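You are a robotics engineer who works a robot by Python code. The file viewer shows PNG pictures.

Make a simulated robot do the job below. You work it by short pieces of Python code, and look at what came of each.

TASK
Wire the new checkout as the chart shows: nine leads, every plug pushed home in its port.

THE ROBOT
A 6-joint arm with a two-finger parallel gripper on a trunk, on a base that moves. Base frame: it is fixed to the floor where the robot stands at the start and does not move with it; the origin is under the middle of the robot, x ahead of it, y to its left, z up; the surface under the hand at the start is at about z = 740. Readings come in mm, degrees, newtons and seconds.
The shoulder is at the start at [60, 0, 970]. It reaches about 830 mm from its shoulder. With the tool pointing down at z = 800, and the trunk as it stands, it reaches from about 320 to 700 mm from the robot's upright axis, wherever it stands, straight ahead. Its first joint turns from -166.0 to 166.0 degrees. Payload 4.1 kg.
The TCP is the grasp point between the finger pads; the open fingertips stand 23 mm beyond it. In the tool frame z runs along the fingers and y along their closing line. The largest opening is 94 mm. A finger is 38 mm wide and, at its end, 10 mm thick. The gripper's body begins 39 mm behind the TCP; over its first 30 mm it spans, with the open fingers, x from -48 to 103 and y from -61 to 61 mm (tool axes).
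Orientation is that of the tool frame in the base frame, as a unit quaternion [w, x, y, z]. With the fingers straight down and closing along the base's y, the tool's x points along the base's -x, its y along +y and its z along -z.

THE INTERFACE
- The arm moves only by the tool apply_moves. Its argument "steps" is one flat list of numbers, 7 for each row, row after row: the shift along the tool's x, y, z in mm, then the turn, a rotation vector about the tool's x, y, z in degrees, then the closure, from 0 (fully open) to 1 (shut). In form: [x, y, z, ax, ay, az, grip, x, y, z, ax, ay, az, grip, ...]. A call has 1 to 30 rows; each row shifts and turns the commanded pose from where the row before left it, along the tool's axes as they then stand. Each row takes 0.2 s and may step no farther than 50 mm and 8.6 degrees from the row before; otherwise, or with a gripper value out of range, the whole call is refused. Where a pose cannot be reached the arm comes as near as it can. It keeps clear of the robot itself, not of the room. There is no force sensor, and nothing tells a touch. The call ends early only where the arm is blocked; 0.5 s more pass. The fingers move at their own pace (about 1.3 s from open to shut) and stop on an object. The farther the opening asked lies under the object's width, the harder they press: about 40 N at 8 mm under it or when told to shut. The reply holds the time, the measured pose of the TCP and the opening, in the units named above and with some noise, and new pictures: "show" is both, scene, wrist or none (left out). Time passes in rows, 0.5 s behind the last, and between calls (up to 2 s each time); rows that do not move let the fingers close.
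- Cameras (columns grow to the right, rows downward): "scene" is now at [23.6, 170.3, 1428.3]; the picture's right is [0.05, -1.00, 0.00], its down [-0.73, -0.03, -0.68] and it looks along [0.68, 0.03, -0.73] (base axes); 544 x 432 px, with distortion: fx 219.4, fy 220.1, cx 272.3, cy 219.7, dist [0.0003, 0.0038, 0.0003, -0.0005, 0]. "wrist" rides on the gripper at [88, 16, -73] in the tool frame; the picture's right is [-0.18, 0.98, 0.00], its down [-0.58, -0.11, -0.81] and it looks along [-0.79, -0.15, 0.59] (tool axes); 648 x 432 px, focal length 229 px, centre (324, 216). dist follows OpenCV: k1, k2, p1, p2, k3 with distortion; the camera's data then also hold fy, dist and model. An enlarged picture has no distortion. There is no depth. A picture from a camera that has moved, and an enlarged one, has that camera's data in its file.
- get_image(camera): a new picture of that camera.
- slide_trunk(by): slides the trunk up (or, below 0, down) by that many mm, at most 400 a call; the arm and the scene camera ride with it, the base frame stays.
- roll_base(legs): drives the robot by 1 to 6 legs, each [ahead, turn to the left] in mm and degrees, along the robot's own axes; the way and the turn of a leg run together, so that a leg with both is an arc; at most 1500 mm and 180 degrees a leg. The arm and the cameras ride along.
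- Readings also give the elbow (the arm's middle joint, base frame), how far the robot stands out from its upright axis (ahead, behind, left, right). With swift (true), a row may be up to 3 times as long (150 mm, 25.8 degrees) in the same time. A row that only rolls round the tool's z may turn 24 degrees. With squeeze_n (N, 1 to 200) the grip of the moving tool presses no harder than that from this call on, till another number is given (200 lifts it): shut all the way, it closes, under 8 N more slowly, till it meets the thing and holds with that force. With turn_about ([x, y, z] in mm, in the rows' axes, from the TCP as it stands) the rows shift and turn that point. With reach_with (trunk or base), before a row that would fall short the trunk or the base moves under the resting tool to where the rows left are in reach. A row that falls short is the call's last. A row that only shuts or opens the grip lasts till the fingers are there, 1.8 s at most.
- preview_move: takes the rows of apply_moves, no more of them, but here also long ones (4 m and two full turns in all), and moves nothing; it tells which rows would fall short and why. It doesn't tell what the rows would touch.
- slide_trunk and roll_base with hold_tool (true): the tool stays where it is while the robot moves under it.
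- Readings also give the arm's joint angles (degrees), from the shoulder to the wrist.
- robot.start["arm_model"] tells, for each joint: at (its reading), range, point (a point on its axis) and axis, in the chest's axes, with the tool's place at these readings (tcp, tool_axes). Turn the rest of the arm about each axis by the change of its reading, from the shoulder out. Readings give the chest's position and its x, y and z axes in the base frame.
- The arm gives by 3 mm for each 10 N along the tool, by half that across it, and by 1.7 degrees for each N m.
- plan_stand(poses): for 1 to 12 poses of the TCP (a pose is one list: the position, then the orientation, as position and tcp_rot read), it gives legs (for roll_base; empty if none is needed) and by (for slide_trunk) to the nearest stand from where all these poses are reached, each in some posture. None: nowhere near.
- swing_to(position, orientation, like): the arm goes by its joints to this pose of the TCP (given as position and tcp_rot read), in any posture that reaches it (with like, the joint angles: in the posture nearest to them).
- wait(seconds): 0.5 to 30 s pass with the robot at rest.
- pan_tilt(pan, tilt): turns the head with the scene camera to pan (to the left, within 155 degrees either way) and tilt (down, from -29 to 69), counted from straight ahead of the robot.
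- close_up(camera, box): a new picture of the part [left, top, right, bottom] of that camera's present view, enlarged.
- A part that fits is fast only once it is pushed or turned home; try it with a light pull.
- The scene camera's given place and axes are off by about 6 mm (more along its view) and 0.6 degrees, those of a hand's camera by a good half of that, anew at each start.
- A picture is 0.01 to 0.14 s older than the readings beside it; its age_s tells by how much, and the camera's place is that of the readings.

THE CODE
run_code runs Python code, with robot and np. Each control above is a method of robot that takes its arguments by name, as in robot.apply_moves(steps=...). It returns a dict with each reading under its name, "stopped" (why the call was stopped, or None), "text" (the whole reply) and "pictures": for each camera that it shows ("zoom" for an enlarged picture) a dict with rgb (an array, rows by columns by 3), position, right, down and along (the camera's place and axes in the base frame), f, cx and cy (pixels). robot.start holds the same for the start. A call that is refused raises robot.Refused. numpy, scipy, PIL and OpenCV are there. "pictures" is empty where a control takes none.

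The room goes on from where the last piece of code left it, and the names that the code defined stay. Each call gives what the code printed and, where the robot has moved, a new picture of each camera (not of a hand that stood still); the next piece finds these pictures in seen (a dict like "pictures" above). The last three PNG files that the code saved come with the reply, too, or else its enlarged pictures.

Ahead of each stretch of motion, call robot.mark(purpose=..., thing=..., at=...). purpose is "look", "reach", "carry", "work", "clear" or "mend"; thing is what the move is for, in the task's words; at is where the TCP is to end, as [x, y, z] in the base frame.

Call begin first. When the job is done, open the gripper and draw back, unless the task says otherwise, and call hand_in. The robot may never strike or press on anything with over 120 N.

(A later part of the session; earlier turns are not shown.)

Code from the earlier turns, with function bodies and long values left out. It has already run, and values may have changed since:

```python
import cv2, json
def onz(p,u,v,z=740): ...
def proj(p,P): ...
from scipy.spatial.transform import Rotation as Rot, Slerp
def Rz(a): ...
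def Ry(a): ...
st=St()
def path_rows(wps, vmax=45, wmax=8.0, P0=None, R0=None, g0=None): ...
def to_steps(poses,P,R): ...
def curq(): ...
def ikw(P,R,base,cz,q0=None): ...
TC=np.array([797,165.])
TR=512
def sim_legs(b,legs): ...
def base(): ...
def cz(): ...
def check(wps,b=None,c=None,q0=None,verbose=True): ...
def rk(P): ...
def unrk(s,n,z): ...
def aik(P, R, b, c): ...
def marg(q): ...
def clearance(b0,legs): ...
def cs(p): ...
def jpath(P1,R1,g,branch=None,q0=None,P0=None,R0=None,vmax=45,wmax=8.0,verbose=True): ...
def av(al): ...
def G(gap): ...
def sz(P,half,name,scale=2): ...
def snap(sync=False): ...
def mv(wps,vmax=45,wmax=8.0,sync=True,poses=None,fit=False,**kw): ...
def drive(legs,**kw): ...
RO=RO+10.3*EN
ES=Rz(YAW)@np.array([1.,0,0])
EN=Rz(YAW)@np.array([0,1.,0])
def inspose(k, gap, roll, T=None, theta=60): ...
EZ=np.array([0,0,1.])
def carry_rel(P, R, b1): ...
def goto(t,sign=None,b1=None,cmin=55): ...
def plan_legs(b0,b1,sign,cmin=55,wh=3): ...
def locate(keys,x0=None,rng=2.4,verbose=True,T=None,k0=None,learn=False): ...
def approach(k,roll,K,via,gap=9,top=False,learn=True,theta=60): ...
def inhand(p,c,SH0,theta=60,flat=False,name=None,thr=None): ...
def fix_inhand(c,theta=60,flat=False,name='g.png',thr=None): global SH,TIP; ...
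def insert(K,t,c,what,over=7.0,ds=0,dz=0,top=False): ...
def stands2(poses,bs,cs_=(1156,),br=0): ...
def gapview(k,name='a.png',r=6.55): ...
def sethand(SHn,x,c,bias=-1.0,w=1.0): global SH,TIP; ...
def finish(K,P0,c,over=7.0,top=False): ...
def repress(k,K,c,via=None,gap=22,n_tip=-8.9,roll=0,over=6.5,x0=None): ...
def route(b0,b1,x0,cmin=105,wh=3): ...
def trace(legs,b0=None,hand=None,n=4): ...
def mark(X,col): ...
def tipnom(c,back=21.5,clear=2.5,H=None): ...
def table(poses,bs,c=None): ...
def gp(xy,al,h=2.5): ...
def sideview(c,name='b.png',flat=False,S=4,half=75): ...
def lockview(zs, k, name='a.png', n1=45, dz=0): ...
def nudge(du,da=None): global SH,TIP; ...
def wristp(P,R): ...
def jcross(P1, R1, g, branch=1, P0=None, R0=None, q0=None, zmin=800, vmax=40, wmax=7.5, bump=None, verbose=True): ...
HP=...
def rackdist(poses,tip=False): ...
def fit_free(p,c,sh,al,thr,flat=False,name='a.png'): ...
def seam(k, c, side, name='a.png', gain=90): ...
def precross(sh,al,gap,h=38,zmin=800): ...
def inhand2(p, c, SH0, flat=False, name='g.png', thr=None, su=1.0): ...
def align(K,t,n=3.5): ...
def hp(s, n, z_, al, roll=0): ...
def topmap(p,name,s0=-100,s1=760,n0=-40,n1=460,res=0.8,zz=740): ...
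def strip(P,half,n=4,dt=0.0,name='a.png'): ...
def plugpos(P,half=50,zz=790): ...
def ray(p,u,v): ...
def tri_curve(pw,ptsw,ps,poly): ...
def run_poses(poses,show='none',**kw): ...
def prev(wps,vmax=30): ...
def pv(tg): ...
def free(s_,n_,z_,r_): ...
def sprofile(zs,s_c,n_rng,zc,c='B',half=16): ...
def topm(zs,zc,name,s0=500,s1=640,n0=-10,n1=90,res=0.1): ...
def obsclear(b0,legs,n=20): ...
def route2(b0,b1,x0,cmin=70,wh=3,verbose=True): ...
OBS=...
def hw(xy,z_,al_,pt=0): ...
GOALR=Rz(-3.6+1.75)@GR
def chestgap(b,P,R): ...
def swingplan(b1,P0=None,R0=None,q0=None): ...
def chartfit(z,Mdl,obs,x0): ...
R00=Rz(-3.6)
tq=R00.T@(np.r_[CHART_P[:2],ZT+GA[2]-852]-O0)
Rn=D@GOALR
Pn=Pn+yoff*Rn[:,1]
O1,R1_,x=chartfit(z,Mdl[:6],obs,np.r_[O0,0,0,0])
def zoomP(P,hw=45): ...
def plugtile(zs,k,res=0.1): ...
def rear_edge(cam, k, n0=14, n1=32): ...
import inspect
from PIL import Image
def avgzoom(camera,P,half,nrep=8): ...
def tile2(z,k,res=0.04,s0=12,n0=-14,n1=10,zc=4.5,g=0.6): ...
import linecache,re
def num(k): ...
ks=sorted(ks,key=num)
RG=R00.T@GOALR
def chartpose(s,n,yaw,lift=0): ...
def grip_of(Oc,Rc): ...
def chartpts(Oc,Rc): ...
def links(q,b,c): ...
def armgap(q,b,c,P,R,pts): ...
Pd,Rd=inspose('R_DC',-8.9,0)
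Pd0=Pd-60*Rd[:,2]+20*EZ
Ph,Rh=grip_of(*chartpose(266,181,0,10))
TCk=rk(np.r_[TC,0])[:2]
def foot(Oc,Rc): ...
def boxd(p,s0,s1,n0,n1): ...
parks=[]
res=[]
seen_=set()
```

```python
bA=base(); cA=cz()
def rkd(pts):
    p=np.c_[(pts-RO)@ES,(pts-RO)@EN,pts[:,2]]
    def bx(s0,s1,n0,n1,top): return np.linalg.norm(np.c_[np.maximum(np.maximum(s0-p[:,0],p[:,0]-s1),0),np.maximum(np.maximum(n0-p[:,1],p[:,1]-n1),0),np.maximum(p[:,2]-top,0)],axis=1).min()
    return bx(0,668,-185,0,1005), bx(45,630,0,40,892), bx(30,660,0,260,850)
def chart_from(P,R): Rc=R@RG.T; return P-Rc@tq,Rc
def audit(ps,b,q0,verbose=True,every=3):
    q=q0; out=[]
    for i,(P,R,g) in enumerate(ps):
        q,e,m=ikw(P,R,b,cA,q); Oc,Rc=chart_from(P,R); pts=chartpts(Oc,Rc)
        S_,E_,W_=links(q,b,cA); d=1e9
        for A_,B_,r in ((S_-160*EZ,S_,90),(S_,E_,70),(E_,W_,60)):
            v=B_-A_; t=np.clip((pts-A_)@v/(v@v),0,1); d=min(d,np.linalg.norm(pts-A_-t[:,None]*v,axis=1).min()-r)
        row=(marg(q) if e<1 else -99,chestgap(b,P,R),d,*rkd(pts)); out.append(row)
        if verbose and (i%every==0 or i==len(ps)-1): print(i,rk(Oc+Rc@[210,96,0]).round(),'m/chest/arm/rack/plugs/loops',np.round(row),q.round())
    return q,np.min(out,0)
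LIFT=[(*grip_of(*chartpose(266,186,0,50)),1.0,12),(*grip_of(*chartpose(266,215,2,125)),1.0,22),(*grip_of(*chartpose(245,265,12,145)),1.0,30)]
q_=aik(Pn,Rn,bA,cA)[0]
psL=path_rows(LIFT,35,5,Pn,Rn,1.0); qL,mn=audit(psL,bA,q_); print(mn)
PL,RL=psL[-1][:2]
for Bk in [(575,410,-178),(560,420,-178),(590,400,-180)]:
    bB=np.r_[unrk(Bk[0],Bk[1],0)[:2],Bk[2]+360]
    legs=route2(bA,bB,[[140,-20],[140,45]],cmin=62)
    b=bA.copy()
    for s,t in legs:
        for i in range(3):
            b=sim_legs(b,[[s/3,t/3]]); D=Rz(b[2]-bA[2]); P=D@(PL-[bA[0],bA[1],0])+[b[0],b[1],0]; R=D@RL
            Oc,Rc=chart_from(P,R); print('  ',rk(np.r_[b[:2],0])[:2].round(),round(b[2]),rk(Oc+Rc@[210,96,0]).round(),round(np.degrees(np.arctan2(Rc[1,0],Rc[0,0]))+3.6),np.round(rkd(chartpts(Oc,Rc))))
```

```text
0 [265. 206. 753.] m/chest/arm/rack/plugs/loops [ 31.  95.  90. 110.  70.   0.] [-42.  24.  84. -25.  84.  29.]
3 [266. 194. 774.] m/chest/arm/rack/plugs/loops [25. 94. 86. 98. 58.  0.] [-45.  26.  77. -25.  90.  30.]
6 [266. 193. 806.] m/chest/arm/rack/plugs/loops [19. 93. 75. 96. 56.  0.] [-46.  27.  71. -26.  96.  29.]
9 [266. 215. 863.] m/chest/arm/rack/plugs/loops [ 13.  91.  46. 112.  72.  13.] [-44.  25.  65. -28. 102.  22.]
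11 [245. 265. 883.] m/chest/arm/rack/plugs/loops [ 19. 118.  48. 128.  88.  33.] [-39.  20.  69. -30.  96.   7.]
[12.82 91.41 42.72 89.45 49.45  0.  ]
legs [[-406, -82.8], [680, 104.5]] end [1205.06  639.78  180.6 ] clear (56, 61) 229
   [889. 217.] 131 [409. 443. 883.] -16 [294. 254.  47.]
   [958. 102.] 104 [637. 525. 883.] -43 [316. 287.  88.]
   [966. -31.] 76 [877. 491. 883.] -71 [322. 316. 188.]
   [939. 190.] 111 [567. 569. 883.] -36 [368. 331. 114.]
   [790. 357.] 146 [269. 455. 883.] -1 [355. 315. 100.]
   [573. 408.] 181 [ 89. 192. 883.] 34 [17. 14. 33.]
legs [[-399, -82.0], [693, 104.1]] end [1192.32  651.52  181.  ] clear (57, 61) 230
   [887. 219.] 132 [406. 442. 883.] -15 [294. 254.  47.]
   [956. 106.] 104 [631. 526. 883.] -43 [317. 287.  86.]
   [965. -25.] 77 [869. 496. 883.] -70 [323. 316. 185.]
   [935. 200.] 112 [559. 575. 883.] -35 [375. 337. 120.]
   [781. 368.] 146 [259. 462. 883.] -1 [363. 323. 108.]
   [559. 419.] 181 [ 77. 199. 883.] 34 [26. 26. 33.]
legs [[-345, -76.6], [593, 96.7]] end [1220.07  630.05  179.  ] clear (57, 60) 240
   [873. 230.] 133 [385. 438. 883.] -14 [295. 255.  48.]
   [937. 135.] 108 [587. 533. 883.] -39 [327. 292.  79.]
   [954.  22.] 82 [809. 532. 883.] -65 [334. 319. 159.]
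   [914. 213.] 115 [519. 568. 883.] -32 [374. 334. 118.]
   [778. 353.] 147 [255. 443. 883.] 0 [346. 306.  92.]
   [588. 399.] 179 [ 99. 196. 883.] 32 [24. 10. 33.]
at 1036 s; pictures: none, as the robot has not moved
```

```python
p=robot.get_image(camera='scene')['pictures']['scene']
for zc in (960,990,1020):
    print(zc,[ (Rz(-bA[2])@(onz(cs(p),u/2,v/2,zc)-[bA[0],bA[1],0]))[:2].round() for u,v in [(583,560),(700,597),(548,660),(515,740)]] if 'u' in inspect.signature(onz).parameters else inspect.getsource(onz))
for L_ in (90,120,150,180):
  for t_ in (10,15,20,25,30,35):
    b_=sim_legs(bA,[[L_,t_]]); cl=clearance(bA,[[L_,t_]])
    if cl[0]<52: continue
    sd=[aik(P_,Rd,b_,cA) for P_ in (Pd,Pd0)]
    md=[min(marg(s[i]) for s in sd) for i in (0,1)] if all(sd) else None
    best=None
    for pk in parks:
        Pp_,Rp=grip_of(pk[3],pk[4]); sp=[aik(Pp_+l*EZ,Rp,b_,cA) for l in (0,50)]
        if not all(sp): continue
        m=min(marg(s[0]) for s in sp)
        if best is None or m>best[0]: best=(round(m),pk[:3],sp[0][0].round())
    corner=rk(np.r_[Rz(b_[2])[:2,:2]@[150,205]+b_[:2],0])[:2].round()
    print(L_,t_,rk(np.r_[b_[:2],0])[:2].round(),cl,'corner',corner,np.round(md),sd[0][0].round(),best)
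```

```text
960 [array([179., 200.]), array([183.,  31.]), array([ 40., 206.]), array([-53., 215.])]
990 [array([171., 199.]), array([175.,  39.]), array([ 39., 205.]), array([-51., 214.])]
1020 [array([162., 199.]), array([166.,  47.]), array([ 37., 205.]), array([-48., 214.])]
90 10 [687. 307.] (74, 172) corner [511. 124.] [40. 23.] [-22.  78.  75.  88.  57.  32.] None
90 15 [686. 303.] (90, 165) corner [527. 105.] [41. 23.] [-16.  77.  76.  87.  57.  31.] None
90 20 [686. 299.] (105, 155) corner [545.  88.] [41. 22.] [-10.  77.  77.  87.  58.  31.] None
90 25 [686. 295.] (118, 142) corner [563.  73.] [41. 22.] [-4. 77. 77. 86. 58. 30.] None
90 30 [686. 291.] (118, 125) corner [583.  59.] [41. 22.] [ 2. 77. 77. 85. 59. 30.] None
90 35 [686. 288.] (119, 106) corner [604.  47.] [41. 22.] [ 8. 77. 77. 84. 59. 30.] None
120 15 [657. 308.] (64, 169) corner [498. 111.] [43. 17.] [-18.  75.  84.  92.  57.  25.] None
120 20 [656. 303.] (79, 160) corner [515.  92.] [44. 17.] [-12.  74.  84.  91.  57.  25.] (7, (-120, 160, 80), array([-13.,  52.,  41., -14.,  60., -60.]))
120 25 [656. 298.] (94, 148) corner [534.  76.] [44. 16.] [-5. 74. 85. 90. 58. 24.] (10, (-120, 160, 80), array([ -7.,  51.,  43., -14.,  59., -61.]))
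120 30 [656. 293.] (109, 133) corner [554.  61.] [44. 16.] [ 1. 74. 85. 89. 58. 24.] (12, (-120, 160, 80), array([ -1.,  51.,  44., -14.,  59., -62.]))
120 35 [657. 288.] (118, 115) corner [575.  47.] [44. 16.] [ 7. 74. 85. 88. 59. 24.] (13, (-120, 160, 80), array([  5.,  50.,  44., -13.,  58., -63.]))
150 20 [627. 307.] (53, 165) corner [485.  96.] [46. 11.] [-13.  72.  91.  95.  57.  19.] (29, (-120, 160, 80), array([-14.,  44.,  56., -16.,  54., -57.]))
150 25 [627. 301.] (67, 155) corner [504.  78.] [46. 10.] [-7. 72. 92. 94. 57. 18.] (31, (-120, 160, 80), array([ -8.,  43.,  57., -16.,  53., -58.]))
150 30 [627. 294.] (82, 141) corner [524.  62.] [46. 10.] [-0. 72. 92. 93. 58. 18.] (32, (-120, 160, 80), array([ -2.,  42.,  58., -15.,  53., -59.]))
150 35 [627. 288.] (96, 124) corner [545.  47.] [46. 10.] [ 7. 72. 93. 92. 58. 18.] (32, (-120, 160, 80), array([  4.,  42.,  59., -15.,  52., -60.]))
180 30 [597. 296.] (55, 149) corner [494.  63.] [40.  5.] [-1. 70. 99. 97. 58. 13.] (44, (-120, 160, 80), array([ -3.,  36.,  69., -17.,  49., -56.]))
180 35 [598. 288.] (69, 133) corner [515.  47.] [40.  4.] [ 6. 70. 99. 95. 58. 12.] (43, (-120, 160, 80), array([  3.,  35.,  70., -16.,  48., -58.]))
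at 1036 s; pictures: none, as the robot has not moved
```

```python
Rb=Rz(bA[2]); Ob=np.array([bA[0],bA[1],0])
def Rloc(zdir,xdir):
    z=np.array(zdir,float); z/=np.linalg.norm(z); x=np.array(xdir,float); x-=z*(x@z); x/=np.linalg.norm(x); return Rb@np.c_[x,np.cross(z,x),z]
Rdown=Rloc([0,0,-1],[-1,0,0]); Rback=Rloc([-1,0,-0.05],[0,0,-1]) 
Rback=Rloc([-1,0,-0.05],[0,0,1])
for zz in (960,900,860,820,780,740,700):
    ps=[(Rb@[480,0,1150]+Ob,Rdown,1.0),(Rb@[480,0,zz]+Ob,Rdown,1.0),(Rb@[330,0,zz]+Ob,Rback,1.0)]+[(Rb@[x,0,zz]+Ob,Rback,1.0) for x in range(310,89,-20)]
    r=robot.preview_move(steps=to_steps(ps,st.P,st.R)); print(zz,r['text'][:420].replace('\n',' | '))
```

```text
960 would fall short: row 10, 11, 12, 13, 14, 15 (row 10: the arm would meet the robot's body; short by 17.0 mm and 0.0 degrees; no clear posture reaches the last pose from here; it does with the base -100.0 mm ahead and 0.0 to the left and the trunk moved by -150.0; with reach_with the robot looks for a place from which the rows are in reach)
900 would fall short: row 10, 11, 12, 13, 14, 15 (row 10: the arm would meet the robot's body; short by 18.0 mm and 0.0 degrees; no clear posture reaches the last pose from here; it does with the base -100.0 mm ahead and 0.0 to the left and the trunk moved by -150.0; with reach_with the robot looks for a place from which the rows are in reach)
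860 would fall short: row 14, 15 (row 14: the arm would meet the robot's body; short by 16.0 mm and 0.0 degrees; no clear posture reaches the last pose from here; it does with the base -100.0 mm ahead and 0.0 to the left; it does with the tool turned by [-11.0, -28.0, 0.0] degrees about the base axes; with reach_with the robot looks for a place from which the rows are in reach)
820 would fall short: row 14, 15 (row 14: the arm would meet the robot's body; short by 16.0 mm and 0.0 degrees; no clear posture reaches the last pose from here; it does with the base -100.0 mm ahead and 0.0 to the left; it does with the tool turned by [-7.0, -20.0, 21.0] degrees about the base axes; with reach_with the robot looks for a place from which the rows are in reach)
780 would fall short: row 15 (row 15: the arm would meet the robot's body; short by 20.0 mm and 0.0 degrees; another posture of the arm reaches the last pose; with reach_with the robot looks for a place from which the rows are in reach)
740 every row is in reach
700 every row is in reach
at 1036 s; pictures: scene, wrist
```

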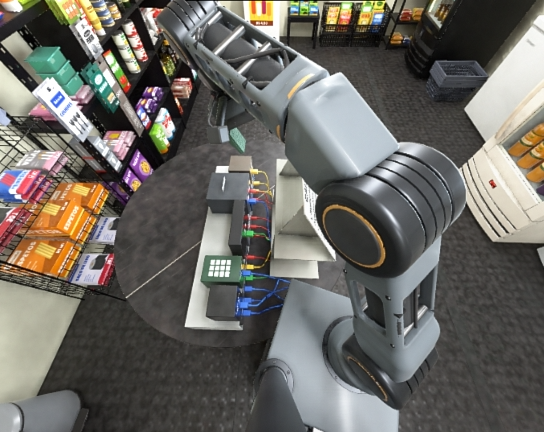

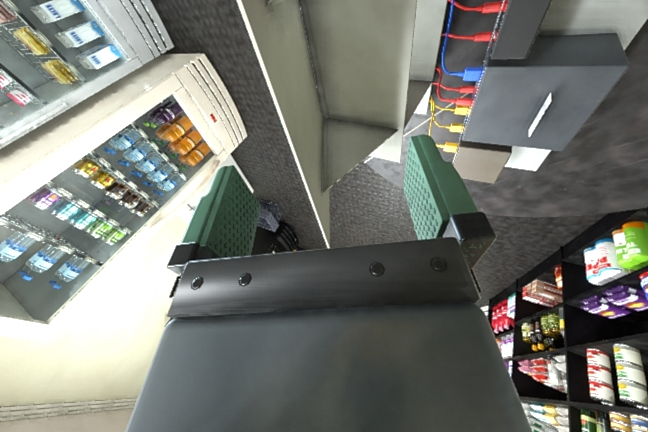

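```python
ARC=[150,21]; bB=sim_legs(bA,[ARC]); print(bB,clearance(bA,[ARC]))
PK=(-120,160,80)
def via_A(P,R):   # pose at stand A that becomes (P,R) after the arc
    D=Rz(bA[2]-bB[2]); return D@(P-[bB[0],bB[1],0])+[bA[0],bA[1],0],D@R
Pa,Ra=via_A(*grip_of(*chartpose(*PK,55))); Oc,Rc=chart_from(Pa,Ra); print(rk(Oc+Rc@[210,96,0]))
LIFT=[(*grip_of(*chartpose(266,190,0,55)),1.0,12),(*grip_of(*chartpose(262,222,3,125)),1.0,22),(*grip_of(*chartpose(232,285,15,145)),1.0,30),(*grip_of(*chartpose(135,375,38,120)),1.0,35),(Pa,Ra,1.0,35)]
psL=path_rows(LIFT,35,5,Pn,Rn,1.0); qL,mn=audit(psL,bA,aik(Pn,Rn,bA,cA)[0],every=2); print(mn)
b=bA.copy()
for i in range(6):
    b=sim_legs(b,[[ARC[0]/6,ARC[1]/6]]); D=Rz(b[2]-bA[2]); P=D@(Pa-[bA[0],bA[1],0])+[b[0],b[1],0]; Oc,Rc=chart_from(P,D@Ra); print(rk(Oc+Rc@[210,96,0]).round(),np.round(rkd(chartpts(Oc,Rc))))
# overlay
def overlay(pic,cam,Oc,Rc,name,sc=2):
    im=cv2.resize(pic['rgb'],None,fx=sc,fy=sc,interpolation=cv2.INTER_CUBIC).copy()
    E_=[([0,38,465],[420,38,465]),([0,0,3],[420,0,3]),([0,0,201],[420,0,201]),([420,0,3],[420,192,3]),([420,0,201],[420,188,204]),([420,188,204],[420,38,465]),([0,188,204],[0,38,465])]
    for a_,b_ in E_:
        X=np.linspace(a_,b_,22)@Rc.T+Oc; X=X[(X-cam['position'])@cam['along']>15]
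        if len(X):
            for u,v in proj(cam,X): 
                if abs(u)<3000 and abs(v)<3000: cv2.circle(im,(int(u*sc),int(v*sc)),2,(255,0,255),-1)
    Image.fromarray(im).save(name)
snap(); overlay(st.W,st.W,O1,R1_,'/tmp/w.png')
print('P',st.P,'e',st.e,st.er, 'Pn in tool',st.R.T@(Pn-st.P), np.degrees(Rot.from_matrix(st.R.T@Rn).as_rotvec()))
```

```text
[1252.68  534.44  179.9 ] (56, 164)
[ 25.3  418.74 792.7 ]
0 [265. 207. 754.] m/chest/arm/rack/plugs/loops [ 31.  95.  90. 111.  71.   0.] [-42.  24.  84. -25.  84.  29.]
2 [265. 200. 769.] m/chest/arm/rack/plugs/loops [ 26.  94.  88. 104.  64.   0.] [-44.  25.  79. -25.  89.  30.]
4 [266. 193. 785.] m/chest/arm/rack/plugs/loops [22. 94. 83. 97. 57.  0.] [-46.  27.  75. -26.  93.  30.]
6 [265. 198. 810.] m/chest/arm/rack/plugs/loops [ 19.  94.  74. 100.  60.   0.] [-46.  27.  71. -27.  96.  28.]
8 [263. 214. 845.] m/chest/arm/rack/plugs/loops [ 15.  94.  57. 110.  70.   0.] [-44.  25.  68. -27. 100.  23.]
10 [252. 243. 869.] m/chest/arm/rack/plugs/loops [ 17. 104.  45. 123.  83.  19.] [-41.  23.  67. -29.  98.  14.]
12 [232. 285. 883.] m/chest/arm/rack/plugs/loops [ 22. 138.  59. 138.  98.  33.] [-36.  20.  69. -30.  93.   2.]
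14 [193. 322. 873.] m/chest/arm/rack/plugs/loops [ 31. 194.  90. 149. 109.  23.] [-30.  21.  69. -30.  84. -10.]
16 [154. 358. 863.] m/chest/arm/rack/plugs/loops [ 38. 256.  91. 162. 123.  13.] [-25.  23.  67. -27.  77. -23.]
18 [113. 384. 845.] m/chest/arm/rack/plugs/loops [ 45. 321.  91. 172. 134.   0.] [-20.  28.  64. -24.  70. -35.]
20 [ 69. 402. 819.] m/chest/arm/rack/plugs/loops [ 39. 390.  91. 179. 143.   0.] [-16.  35.  57. -20.  65. -47.]
22 [ 25. 419. 793.] m/chest/arm/rack/plugs/loops [ 28. 462.  91. 189. 156.   0.] [-13.  44.  46. -15.  63. -60.]
[13.83 93.14 44.61 93.45 53.45  0.  ]
[ -5. 380. 793.] [150. 126.   0.]
[-34. 339. 793.] [112. 102.   0.]
[-59. 296. 793.] [79. 92.  6.]
[-82. 252. 793.] [57. 88. 15.]
[-103.  207.  793.] [53. 87. 24.]
[-120.  160.  793.] [50. 88. 35.]
P [ 953.52  312.3  1311.11] e [2.01 0.52 0.52] [-0.04 -0.19 -0.05] Pn in tool [-73.2  -58.41 165.83] [0. 0. 0.]
at 1036 s; pictures: w.png
```

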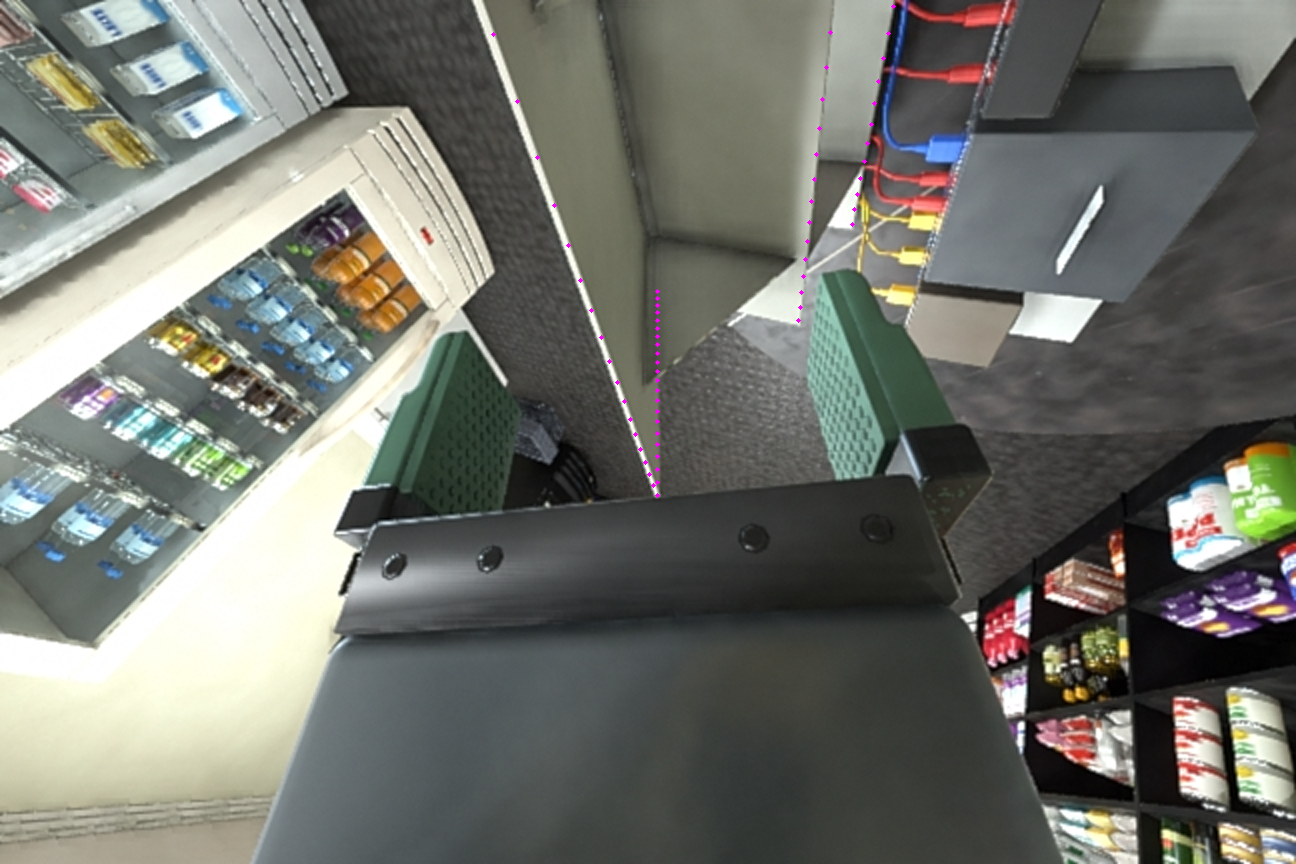

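```python
Pn=O1+R1_@tq; Rn=R1_@RG; print(Pn,rk(Pn))
zt=Rn[:,2]
wl=[(Pn-75*zt,Rn,G(44),35),(Pn,Rn,G(30),18)]
check(wl); prev(wl)
robot.mark(purpose='mend', thing='take the chart off the ports to press the router DC plug home', at=list(Pn))
mv(wl+[(Pn,None,1.0)],sync=False)
overlay(st.W,st.W,O1,R1_,'/tmp/w.png')
```

```text
[ 886.76  421.96 1191.09] [ 268.25  171.63 1191.09]
margin 10 err 0.0 maxjump 3 minJ5 84 [-42.71  24.84  83.02 -23.04  83.96  30.18]
9 every row is in reach
t 1038.8 P [ 886.76  421.96 1191.09] err [ 1.27 -0.53 -0.08] [ 0.61 -0.21  0.17] gap 2.7 J [-42.8  24.7  83.3 -23.6  84.2  30. ]
at 1039 s; pictures: scene, wrist, w.png
```

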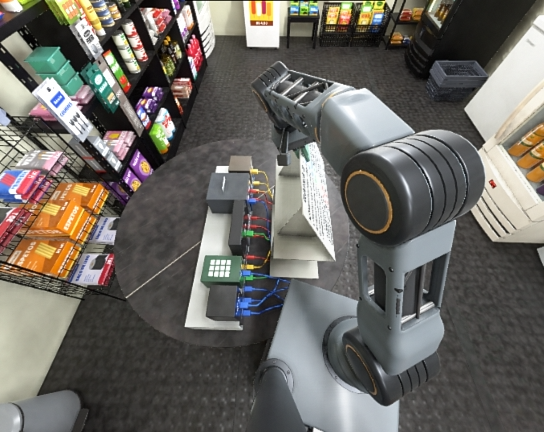

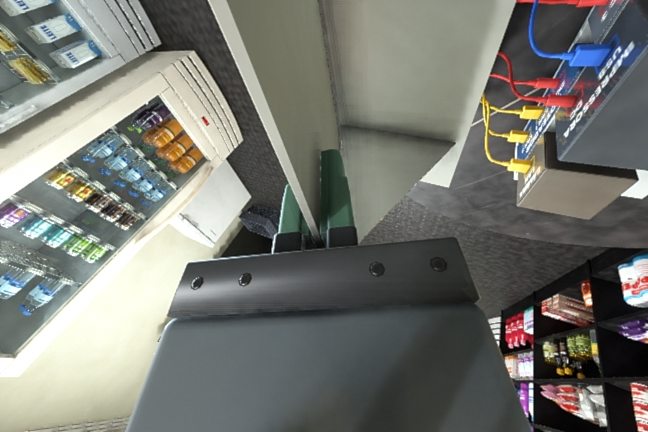

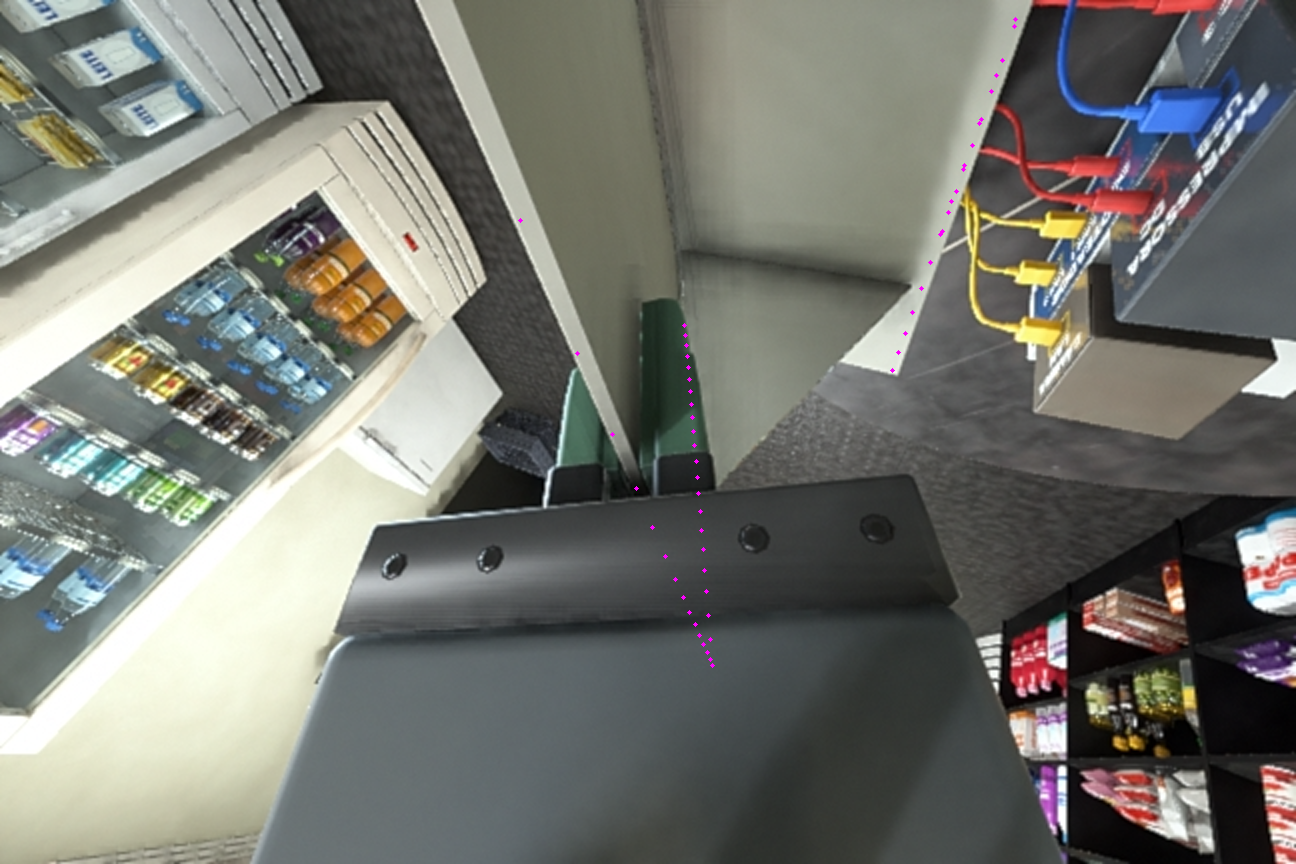

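```python
W_hold0=st.W
wl=[(st.P+20*EZ,None,1.0,10)]+LIFT[:3]
ps=path_rows(wl,35,5); q_,mn=audit(ps,base(),curq(),every=3); print(mn)
robot.mark(purpose='mend', thing='set the chart aside on the free end of the table', at=list(grip_of(*chartpose(*PK,0))[0]))
mv(wl,vmax=35,wmax=5,sync=False)
z=sz(unrk(350,100,800),110,'/tmp/a.png')
```

```text
0 [266. 181. 758.] m/chest/arm/rack/plugs/loops [30. 93. 90. 85. 45.  0.] [-43.  24.  82. -23.  85.  30.]
3 [266. 187. 784.] m/chest/arm/rack/plugs/loops [23. 94. 84. 90. 50.  0.] [-45.  27.  75. -25.  92.  30.]
6 [264. 206. 828.] m/chest/arm/rack/plugs/loops [ 17.  94.  67. 105.  65.   0.] [-45.  26.  70. -27.  98.  25.]
9 [252. 243. 869.] m/chest/arm/rack/plugs/loops [ 17. 104.  45. 123.  83.  19.] [-41.  23.  67. -29.  98.  14.]
11 [232. 285. 883.] m/chest/arm/rack/plugs/loops [ 22. 138.  59. 138.  98.  33.] [-36.  20.  69. -30.  93.   2.]
[13.82 92.89 44.58 84.63 44.63  0.  ]
t 1041.9 P [ 866.79  492.96 1323.96] err [ 1.48 -1.03 -2.03] [-0.07 -0.12 -0.3 ] gap 2.7 J [-35.9  19.2  69.8 -29.9  92.6   2.5]
at 1042 s; pictures: scene, wrist, a.png
```

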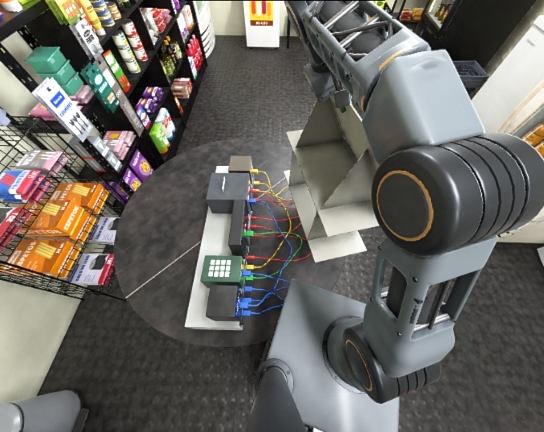

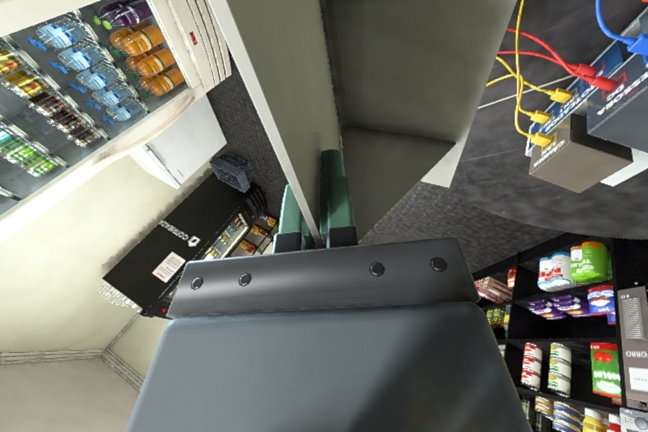

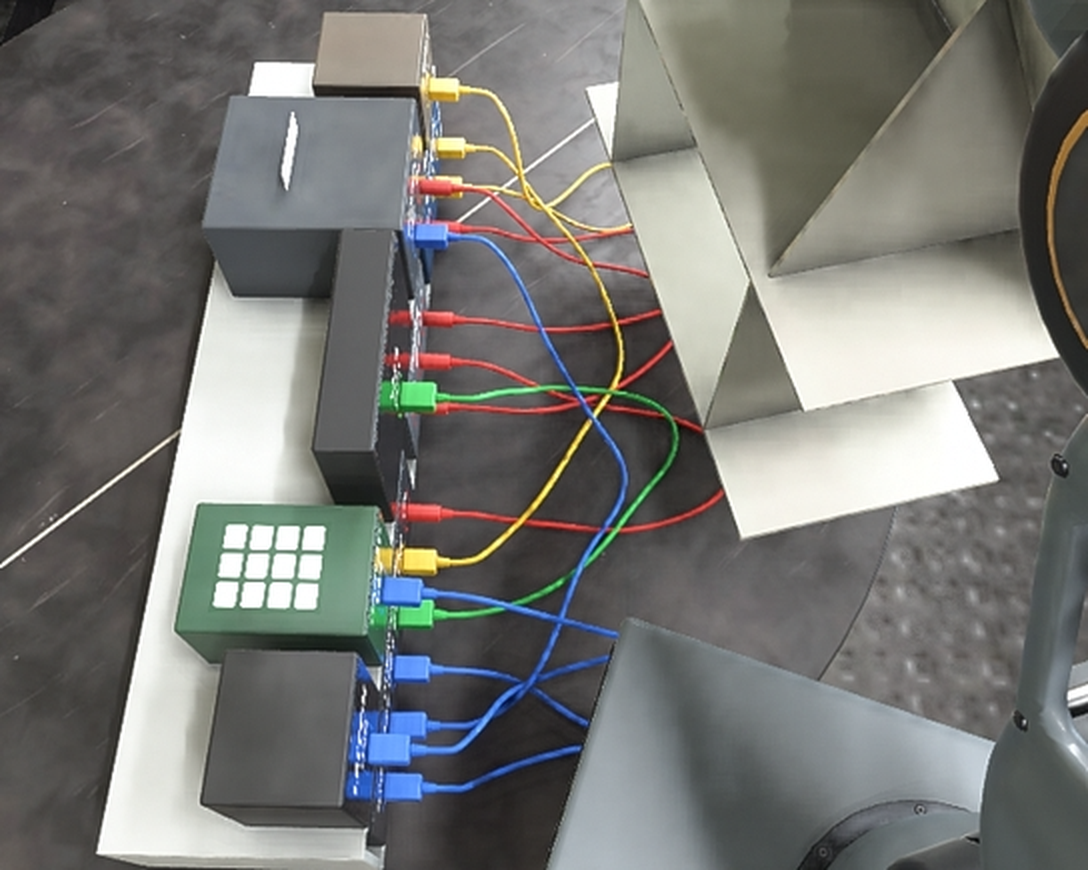

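```python
Pa,Ra=via_A(*grip_of(*chartpose(*PK,70)))
wl=[LIFT[3],(Pa,Ra,1.0,35)]
ps=path_rows(wl,35,5); q_,mn=audit(ps,base(),curq(),every=3); print(mn)
assert mn[0]>10
mv(wl,vmax=35,wmax=5,sync=False)
z=sz(unrk(100,200,800),100,'/tmp/a.png')
```

```text
0 [212. 304. 878.] m/chest/arm/rack/plugs/loops [ 26. 165.  78. 143. 103.  28.] [-33.  20.  69. -30.  89.  -4.]
3 [154. 358. 863.] m/chest/arm/rack/plugs/loops [ 38. 256.  91. 162. 123.  13.] [-25.  23.  67. -27.  77. -23.]
6 [ 91. 393. 838.] m/chest/arm/rack/plugs/loops [ 41. 355.  91. 175. 138.   0.] [-18.  31.  59. -22.  68. -41.]
9 [ 25. 419. 808.] m/chest/arm/rack/plugs/loops [ 25. 462.  91. 189. 156.   0.] [-13.  44.  43. -14.  66. -61.]
[ 24.68 165.42  77.93 143.08 103.08   0.  ]
t 1045.0 P [ 696.69  657.87 1248.96] err [ 1.02 -2.05 -2.06] [ 0.21 -0.18 -0.18] gap 2.7 J [-13.3  44.   43.5 -14.4  66.  -60.6]
at 1045 s; pictures: scene, wrist, a.png
```

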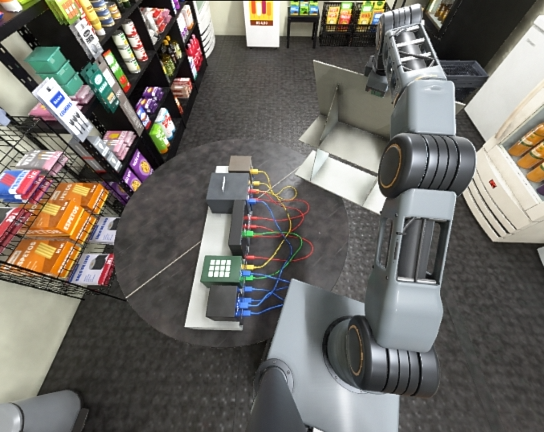

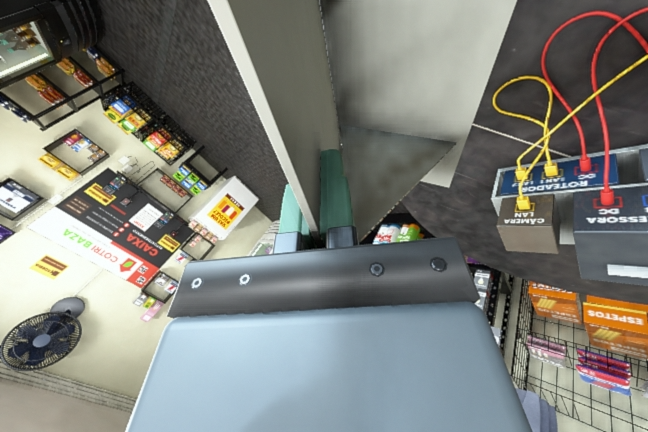

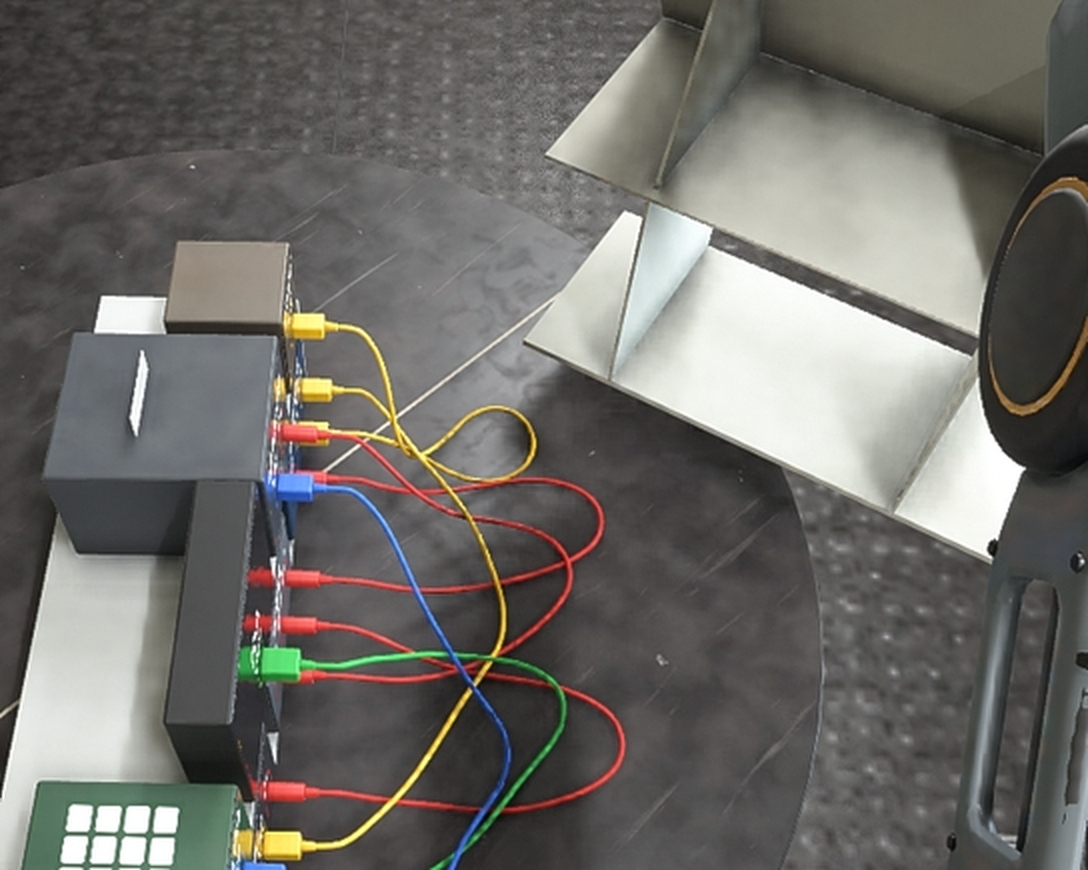

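```python
st.A=(st.P.copy(),st.R.copy(),base().copy(),curq().copy())
r=drive([ARC])
print(r['text'])
bB_=base()
Oc,Rc=chart_from(st.P,st.R); print('chart centre',rk(Oc+Rc@[210,96,0]),np.degrees(Rot.from_matrix(R00.T@Rc).as_rotvec()))
z=sz(unrk(-50,100,800),90,'/tmp/a.png')
overlay(z,z,Oc,Rc,'/tmp/a.png')
```

```text
t 1047.1 base [1255.1, 530.8, 179.6] pos [545.0, 427.0, 1247.4] None []
refit n=1 [ 0.12  0.18 -0.17  0.11 -0.08 -0.01]
time: 1047.1
position: [545.0, 427.0, 1247.4]
tcp_rot: [-0.203, 0.762, 0.594, -0.16]
finger_gap: 2.7
joint angles: [-13.2, 43.9, 0.0, 43.6, -14.1, 65.9, -60.6]
elbow: [955.9, 478.0, 1350.2]
trunk travel left (down, up): [-581.0, 9.0]
robot x, y, heading: [1255.1, 530.8, 179.6]
stands out: [737.0, 260.0, 297.0, 268.0]
chest position: [1254.3, 531.5, 1150.7]
chest axes: [[-0.9999, 0.0109, -0.0006], [-0.0109, -0.9999, -0.0001], [-0.0006, -0.0001, 1.0]]
head pan, tilt: [19.1, 59.9]
chart centre [-116.97  163.94  805.89] [-0.1  -0.05 79.42]
at 1047 s; pictures: scene, wrist, a.png
```

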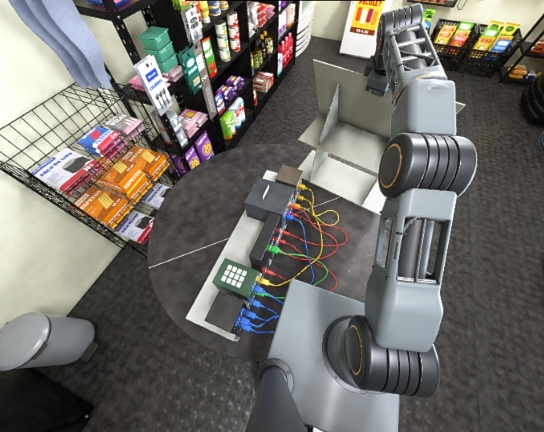

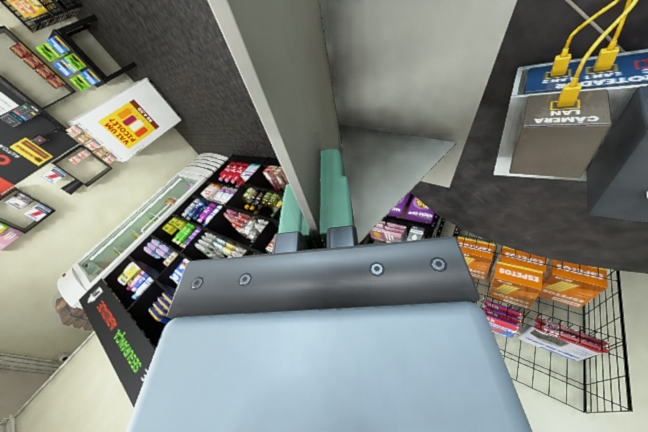

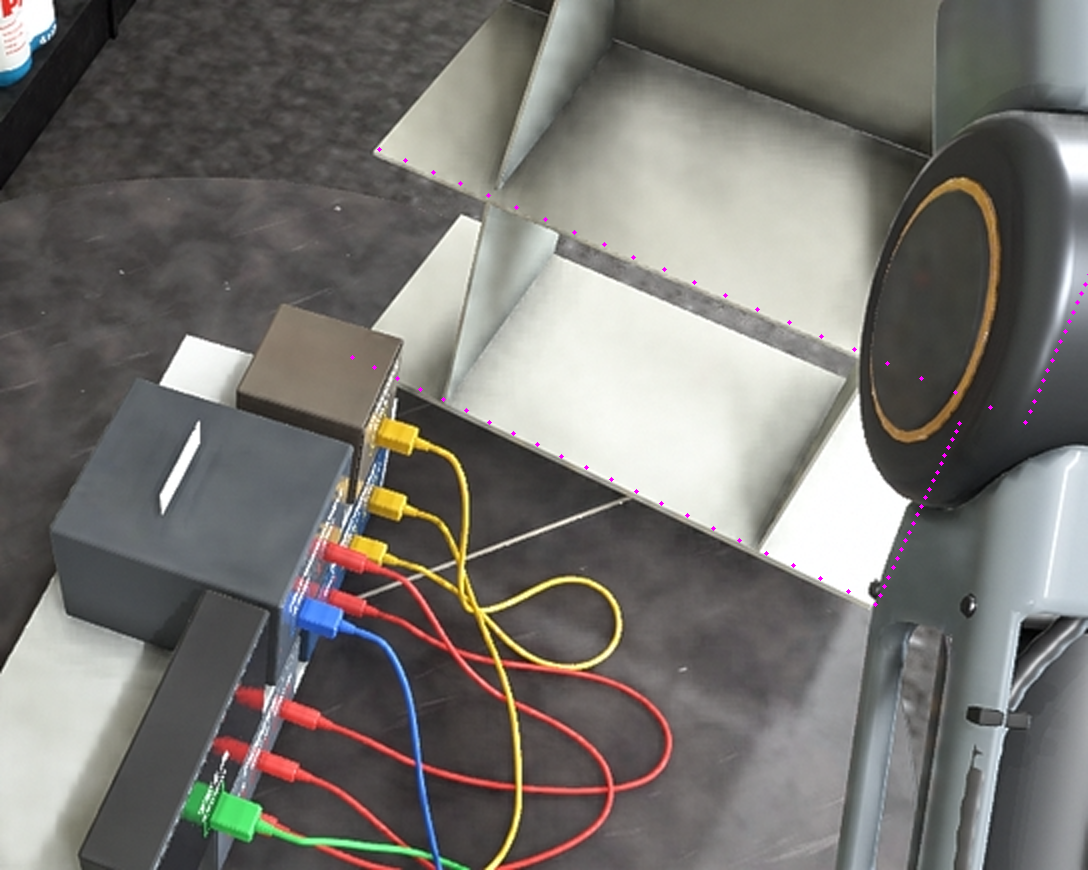

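```python
rim=np.array([np.r_[TC+TR*av(a)[:2],737.7] for a in range(90,230,4)])
im=np.array(Image.open('/tmp/a.png'))
for u,v in proj(z,rim): cv2.circle(im,(int(u*2),int(v*2)),3,(0,255,0),-1)
u,v=proj(z,(Oc+Rc@[210,96,0])*[1,1,0]+[0,0,737.7]); cv2.circle(im,(int(u*2),int(v*2)),6,(255,0,0),-1)
Image.fromarray(im).save('/tmp/b.png')
print('centre inside the rim by',TR-np.linalg.norm((Oc+Rc@[210,96,0])[:2]-TC))
st.Bup=(st.P.copy(),st.R.copy())
Pk=st.P-69*EZ
mv([(st.P-58*EZ,None,1.0,20),(Pk,None,1.0,4)],sync=False)
z=sz(unrk(-50,100,760),90,'/tmp/a.png')
Oc,Rc=chart_from(st.P,st.R); overlay(z,z,Oc,Rc,'/tmp/a.png')
```

```text
centre inside the rim by 110.25723721358384
t 1048.5 P [ 545.12  427.18 1178.23] err [-0.73 -0.76  2.6 ] [-0.16  0.1   0.15] gap 2.7 J [-13.2  43.1  56.4 -15.8  54.1 -57.1]
at 1049 s; pictures: scene, wrist, b.png, a.png
```

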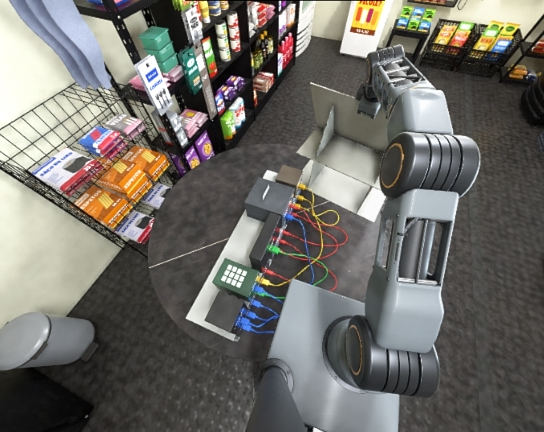

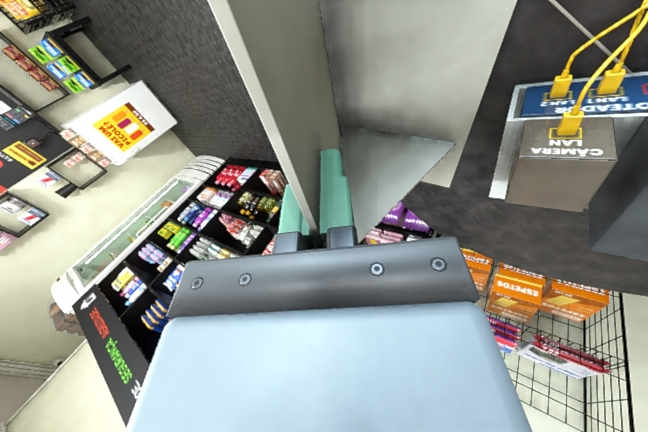

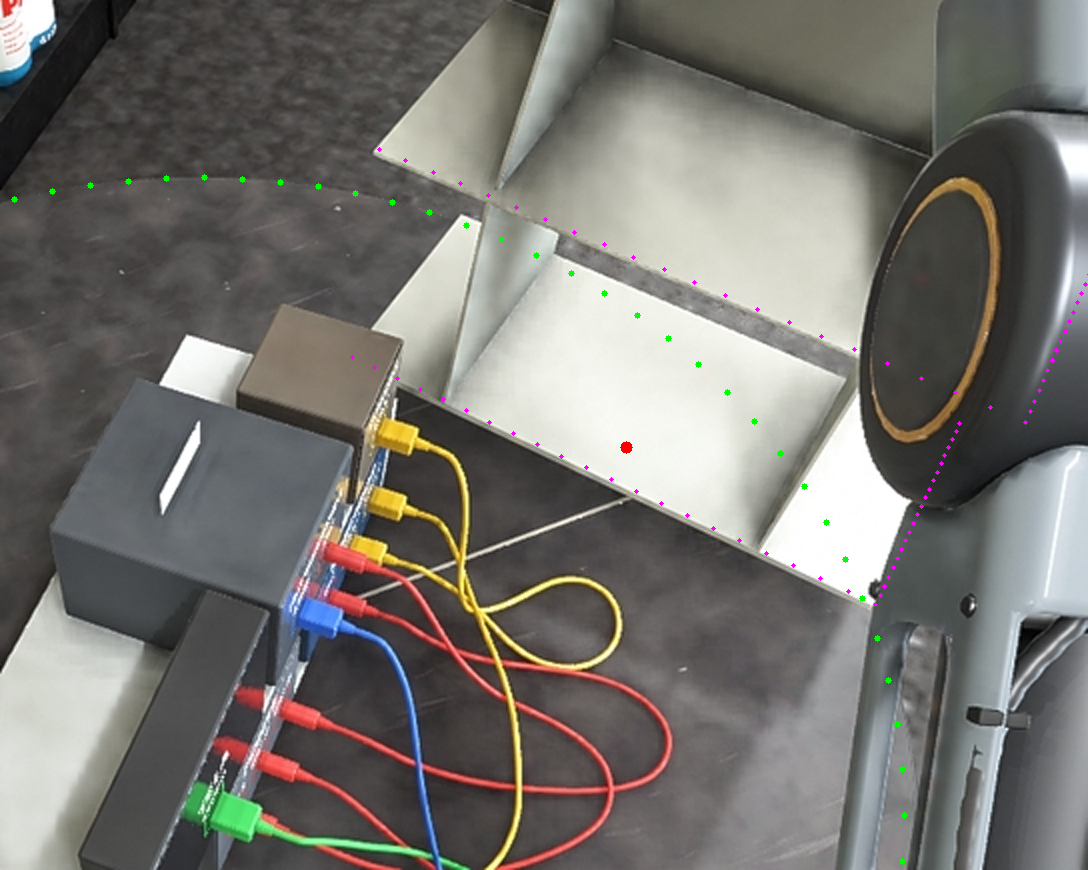

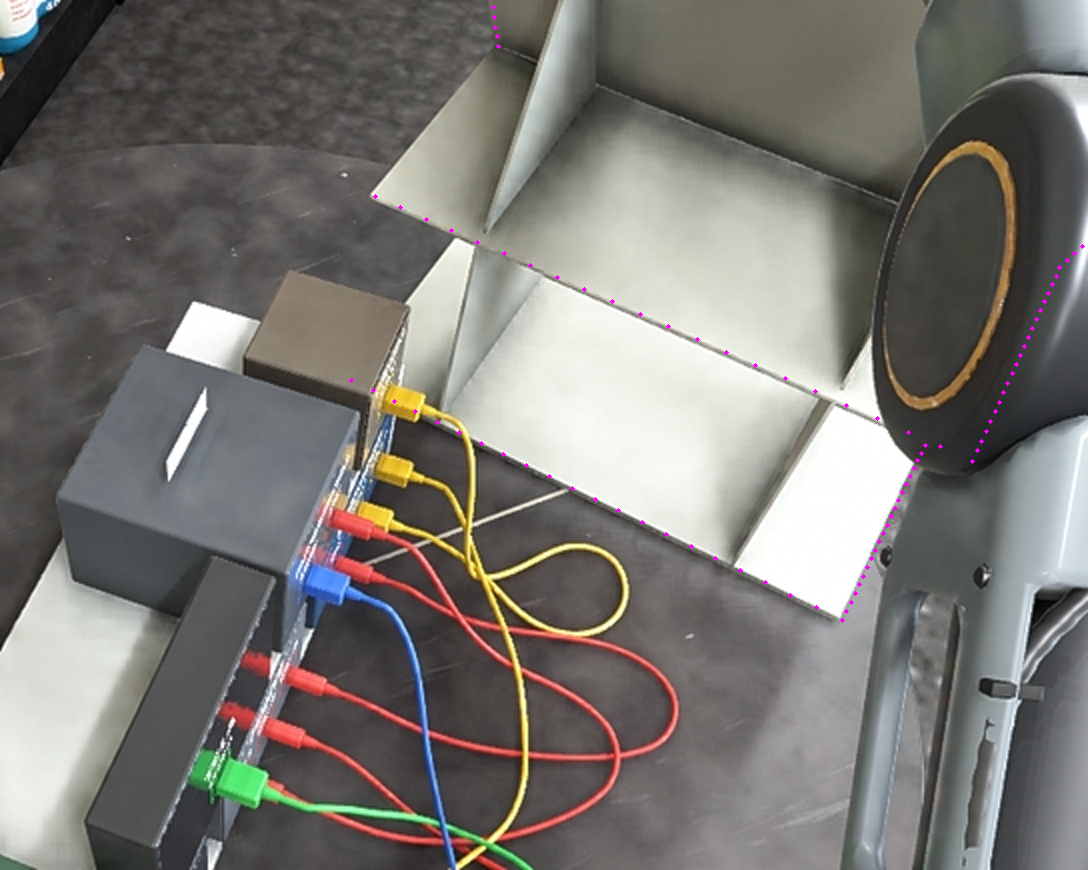

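```python
st.K=(st.P.copy(),st.R.copy())
OK_,RK_=chart_from(st.P+2.6*EZ,st.R); CPK=chartpts(OK_,RK_)
from scipy.spatial import ConvexHull
HD=np.vstack([HP,[[x,y,z_] for x in(-48,30) for y in(-61,61) for z_ in(-39,-69)],[[0,0,-140],[0,60,-177],[0,-60,-177],[0,0,-235]]])
HD=np.vstack([HD]+[(HD[i]+HD[j])/2 for i in range(len(HD)) for j in range(i) if np.linalg.norm(HD[i]-HD[j])<130])
def haudit(ps,q0,every=2):
    q=q0; b=base(); out=[]
    for i,(P,R,g) in enumerate(ps):
        q1,e,m=ikw(P,R,b,cz(),q); j=np.abs(q1-q).max(); q=q1; w=HD@R.T+P
        dc=np.linalg.norm(w[:,None]-CPK[None],axis=2).min()
        S_,E_,W_=links(q,b,cz()); v=W_-E_; t=np.clip((CPK-E_)@v/(v@v),0,1); df=np.linalg.norm(CPK-E_-t[:,None]*v,axis=1).min()-60
        row=(marg(q) if e<1 else -99,j,dc,df,*rkd(w)[:2],w[:,2].min()); out.append(row)
        if i%every==0 or i==len(ps)-1: print(i,rk(P).round(),'m/jump/chart/fore/rack/plugs/zmin',np.round(row),q.round())
    return q
zk=st.R[:,2]; Pu=st.P-85*zk
ps1=path_rows([(Pu,None,G(24),25)])
Pd,Rd=inspose('R_DC',-8.9,0); zd=Rd[:,2]; Ppre=Pd-75*zd+35*EZ
qu=aik(Pu,st.R,base(),cz())[0]
Pv=Pu+(95*ES+25*EN-5*EZ)
qv=aik(Pv,st.R,base(),cz())[0]
ps2=path_rows([(Pv,None,G(22),35)],P0=Pu,R0=st.R,g0=G(24))
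ps3=jpath(Ppre,Rd,G(22),branch=0,q0=qv,P0=Pv,R0=st.R,vmax=40)
q_=haudit(ps1+ps2+ps3,curq())
```

```text
q [-15.66  13.29  90.68 -18.34  50.86 -52.18] -> [ -3.11  59.12 102.38  85.32  59.76  21.42] rows 27 marg 45 minz 884
0 [ -63.  154. 1197.] m/jump/chart/fore/rack/plugs/zmin [  40.    3.    7.  110.  212.  305. 1164.] [-13.  41.  58. -16.  55. -57.]
2 [ -42.  150. 1233.] m/jump/chart/fore/rack/plugs/zmin [  42.    2.   12.  152.  238.  332. 1201.] [-14.  36.  60. -16.  58. -57.]
4 [   0.  157. 1250.] m/jump/chart/fore/rack/plugs/zmin [  51.   12.   47.  188.  253.  342. 1218.] [-15.  26.  72. -17.  56. -55.]
6 [  64.  173. 1247.] m/jump/chart/fore/rack/plugs/zmin [  46.    9.   92.  225.  259.  342. 1215.] [-16.  13.  91. -18.  51. -52.]
8 [  69.  165. 1202.] m/jump/chart/fore/rack/plugs/zmin [  47.    4.   87.  190.  218.  298. 1169.] [-15.  17.  92. -10.  52. -46.]
10 [  77.  157. 1162.] m/jump/chart/fore/rack/plugs/zmin [  47.    4.   75.  160.  184.  261. 1132.] [-14.  20.  93.  -2.  52. -41.]
12 [  87.  148. 1124.] m/jump/chart/fore/rack/plugs/zmin [  48.    4.   78.  131.  151.  225. 1098.] [-13.  24.  93.   6.  53. -35.]
14 [  97.  139. 1092.] m/jump/chart/fore/rack/plugs/zmin [  49.    4.   85.  109.  125.  194. 1062.] [-12.  28.  94.  14.  54. -29.]
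16 [ 107.  131. 1062.] m/jump/chart/fore/rack/plugs/zmin [  49.    4.   84.   94.  104.  166. 1031.] [-11.  31.  95.  22.  54. -24.]
18 [ 116.  122. 1035.] m/jump/chart/fore/rack/plugs/zmin [  50.    4.   88.   87.   89.  140. 1004.] [-10.  34.  96.  29.  55. -18.]
20 [ 124.  115. 1013.] m/jump/chart/fore/rack/plugs/zmin [ 50.   4. 107.  91.  81. 116. 978.] [ -9.  38.  97.  37.  56. -13.]
22 [131. 108. 990.] m/jump/chart/fore/rack/plugs/zmin [ 49.   4. 112. 103.  73.  94. 953.] [-8. 41. 98. 44. 56. -8.]
24 [136. 103. 970.] m/jump/chart/fore/rack/plugs/zmin [ 48.   4. 113. 119.  65.  74. 932.] [-7. 44. 99. 52. 57. -3.]
26 [140.  99. 950.] m/jump/chart/fore/rack/plugs/zmin [ 48.   4.  93. 113.  60.  55. 913.] [-6. 48. 99. 59. 58.  3.]
28 [143.  97. 932.] m/jump/chart/fore/rack/plugs/zmin [ 47.   4.  81.  98.  59.  42. 896.] [ -5.  51. 100.  67.  58.   8.]
30 [144.  96. 912.] m/jump/chart/fore/rack/plugs/zmin [ 46.   4.  77.  88.  61.  33. 879.] [ -4.  54. 101.  74.  59.  14.]
32 [144.  98. 893.] m/jump/chart/fore/rack/plugs/zmin [ 45.   4.  81.  86.  67.  28. 863.] [ -4.  58. 102.  82.  59.  19.]
33 [144. 100. 884.] m/jump/chart/fore/rack/plugs/zmin [ 45.   4.  89.  88.  71.  31. 856.] [ -3.  59. 102.  85.  60.  21.]
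at 1049 s; pictures: none, as the robot has not moved
```

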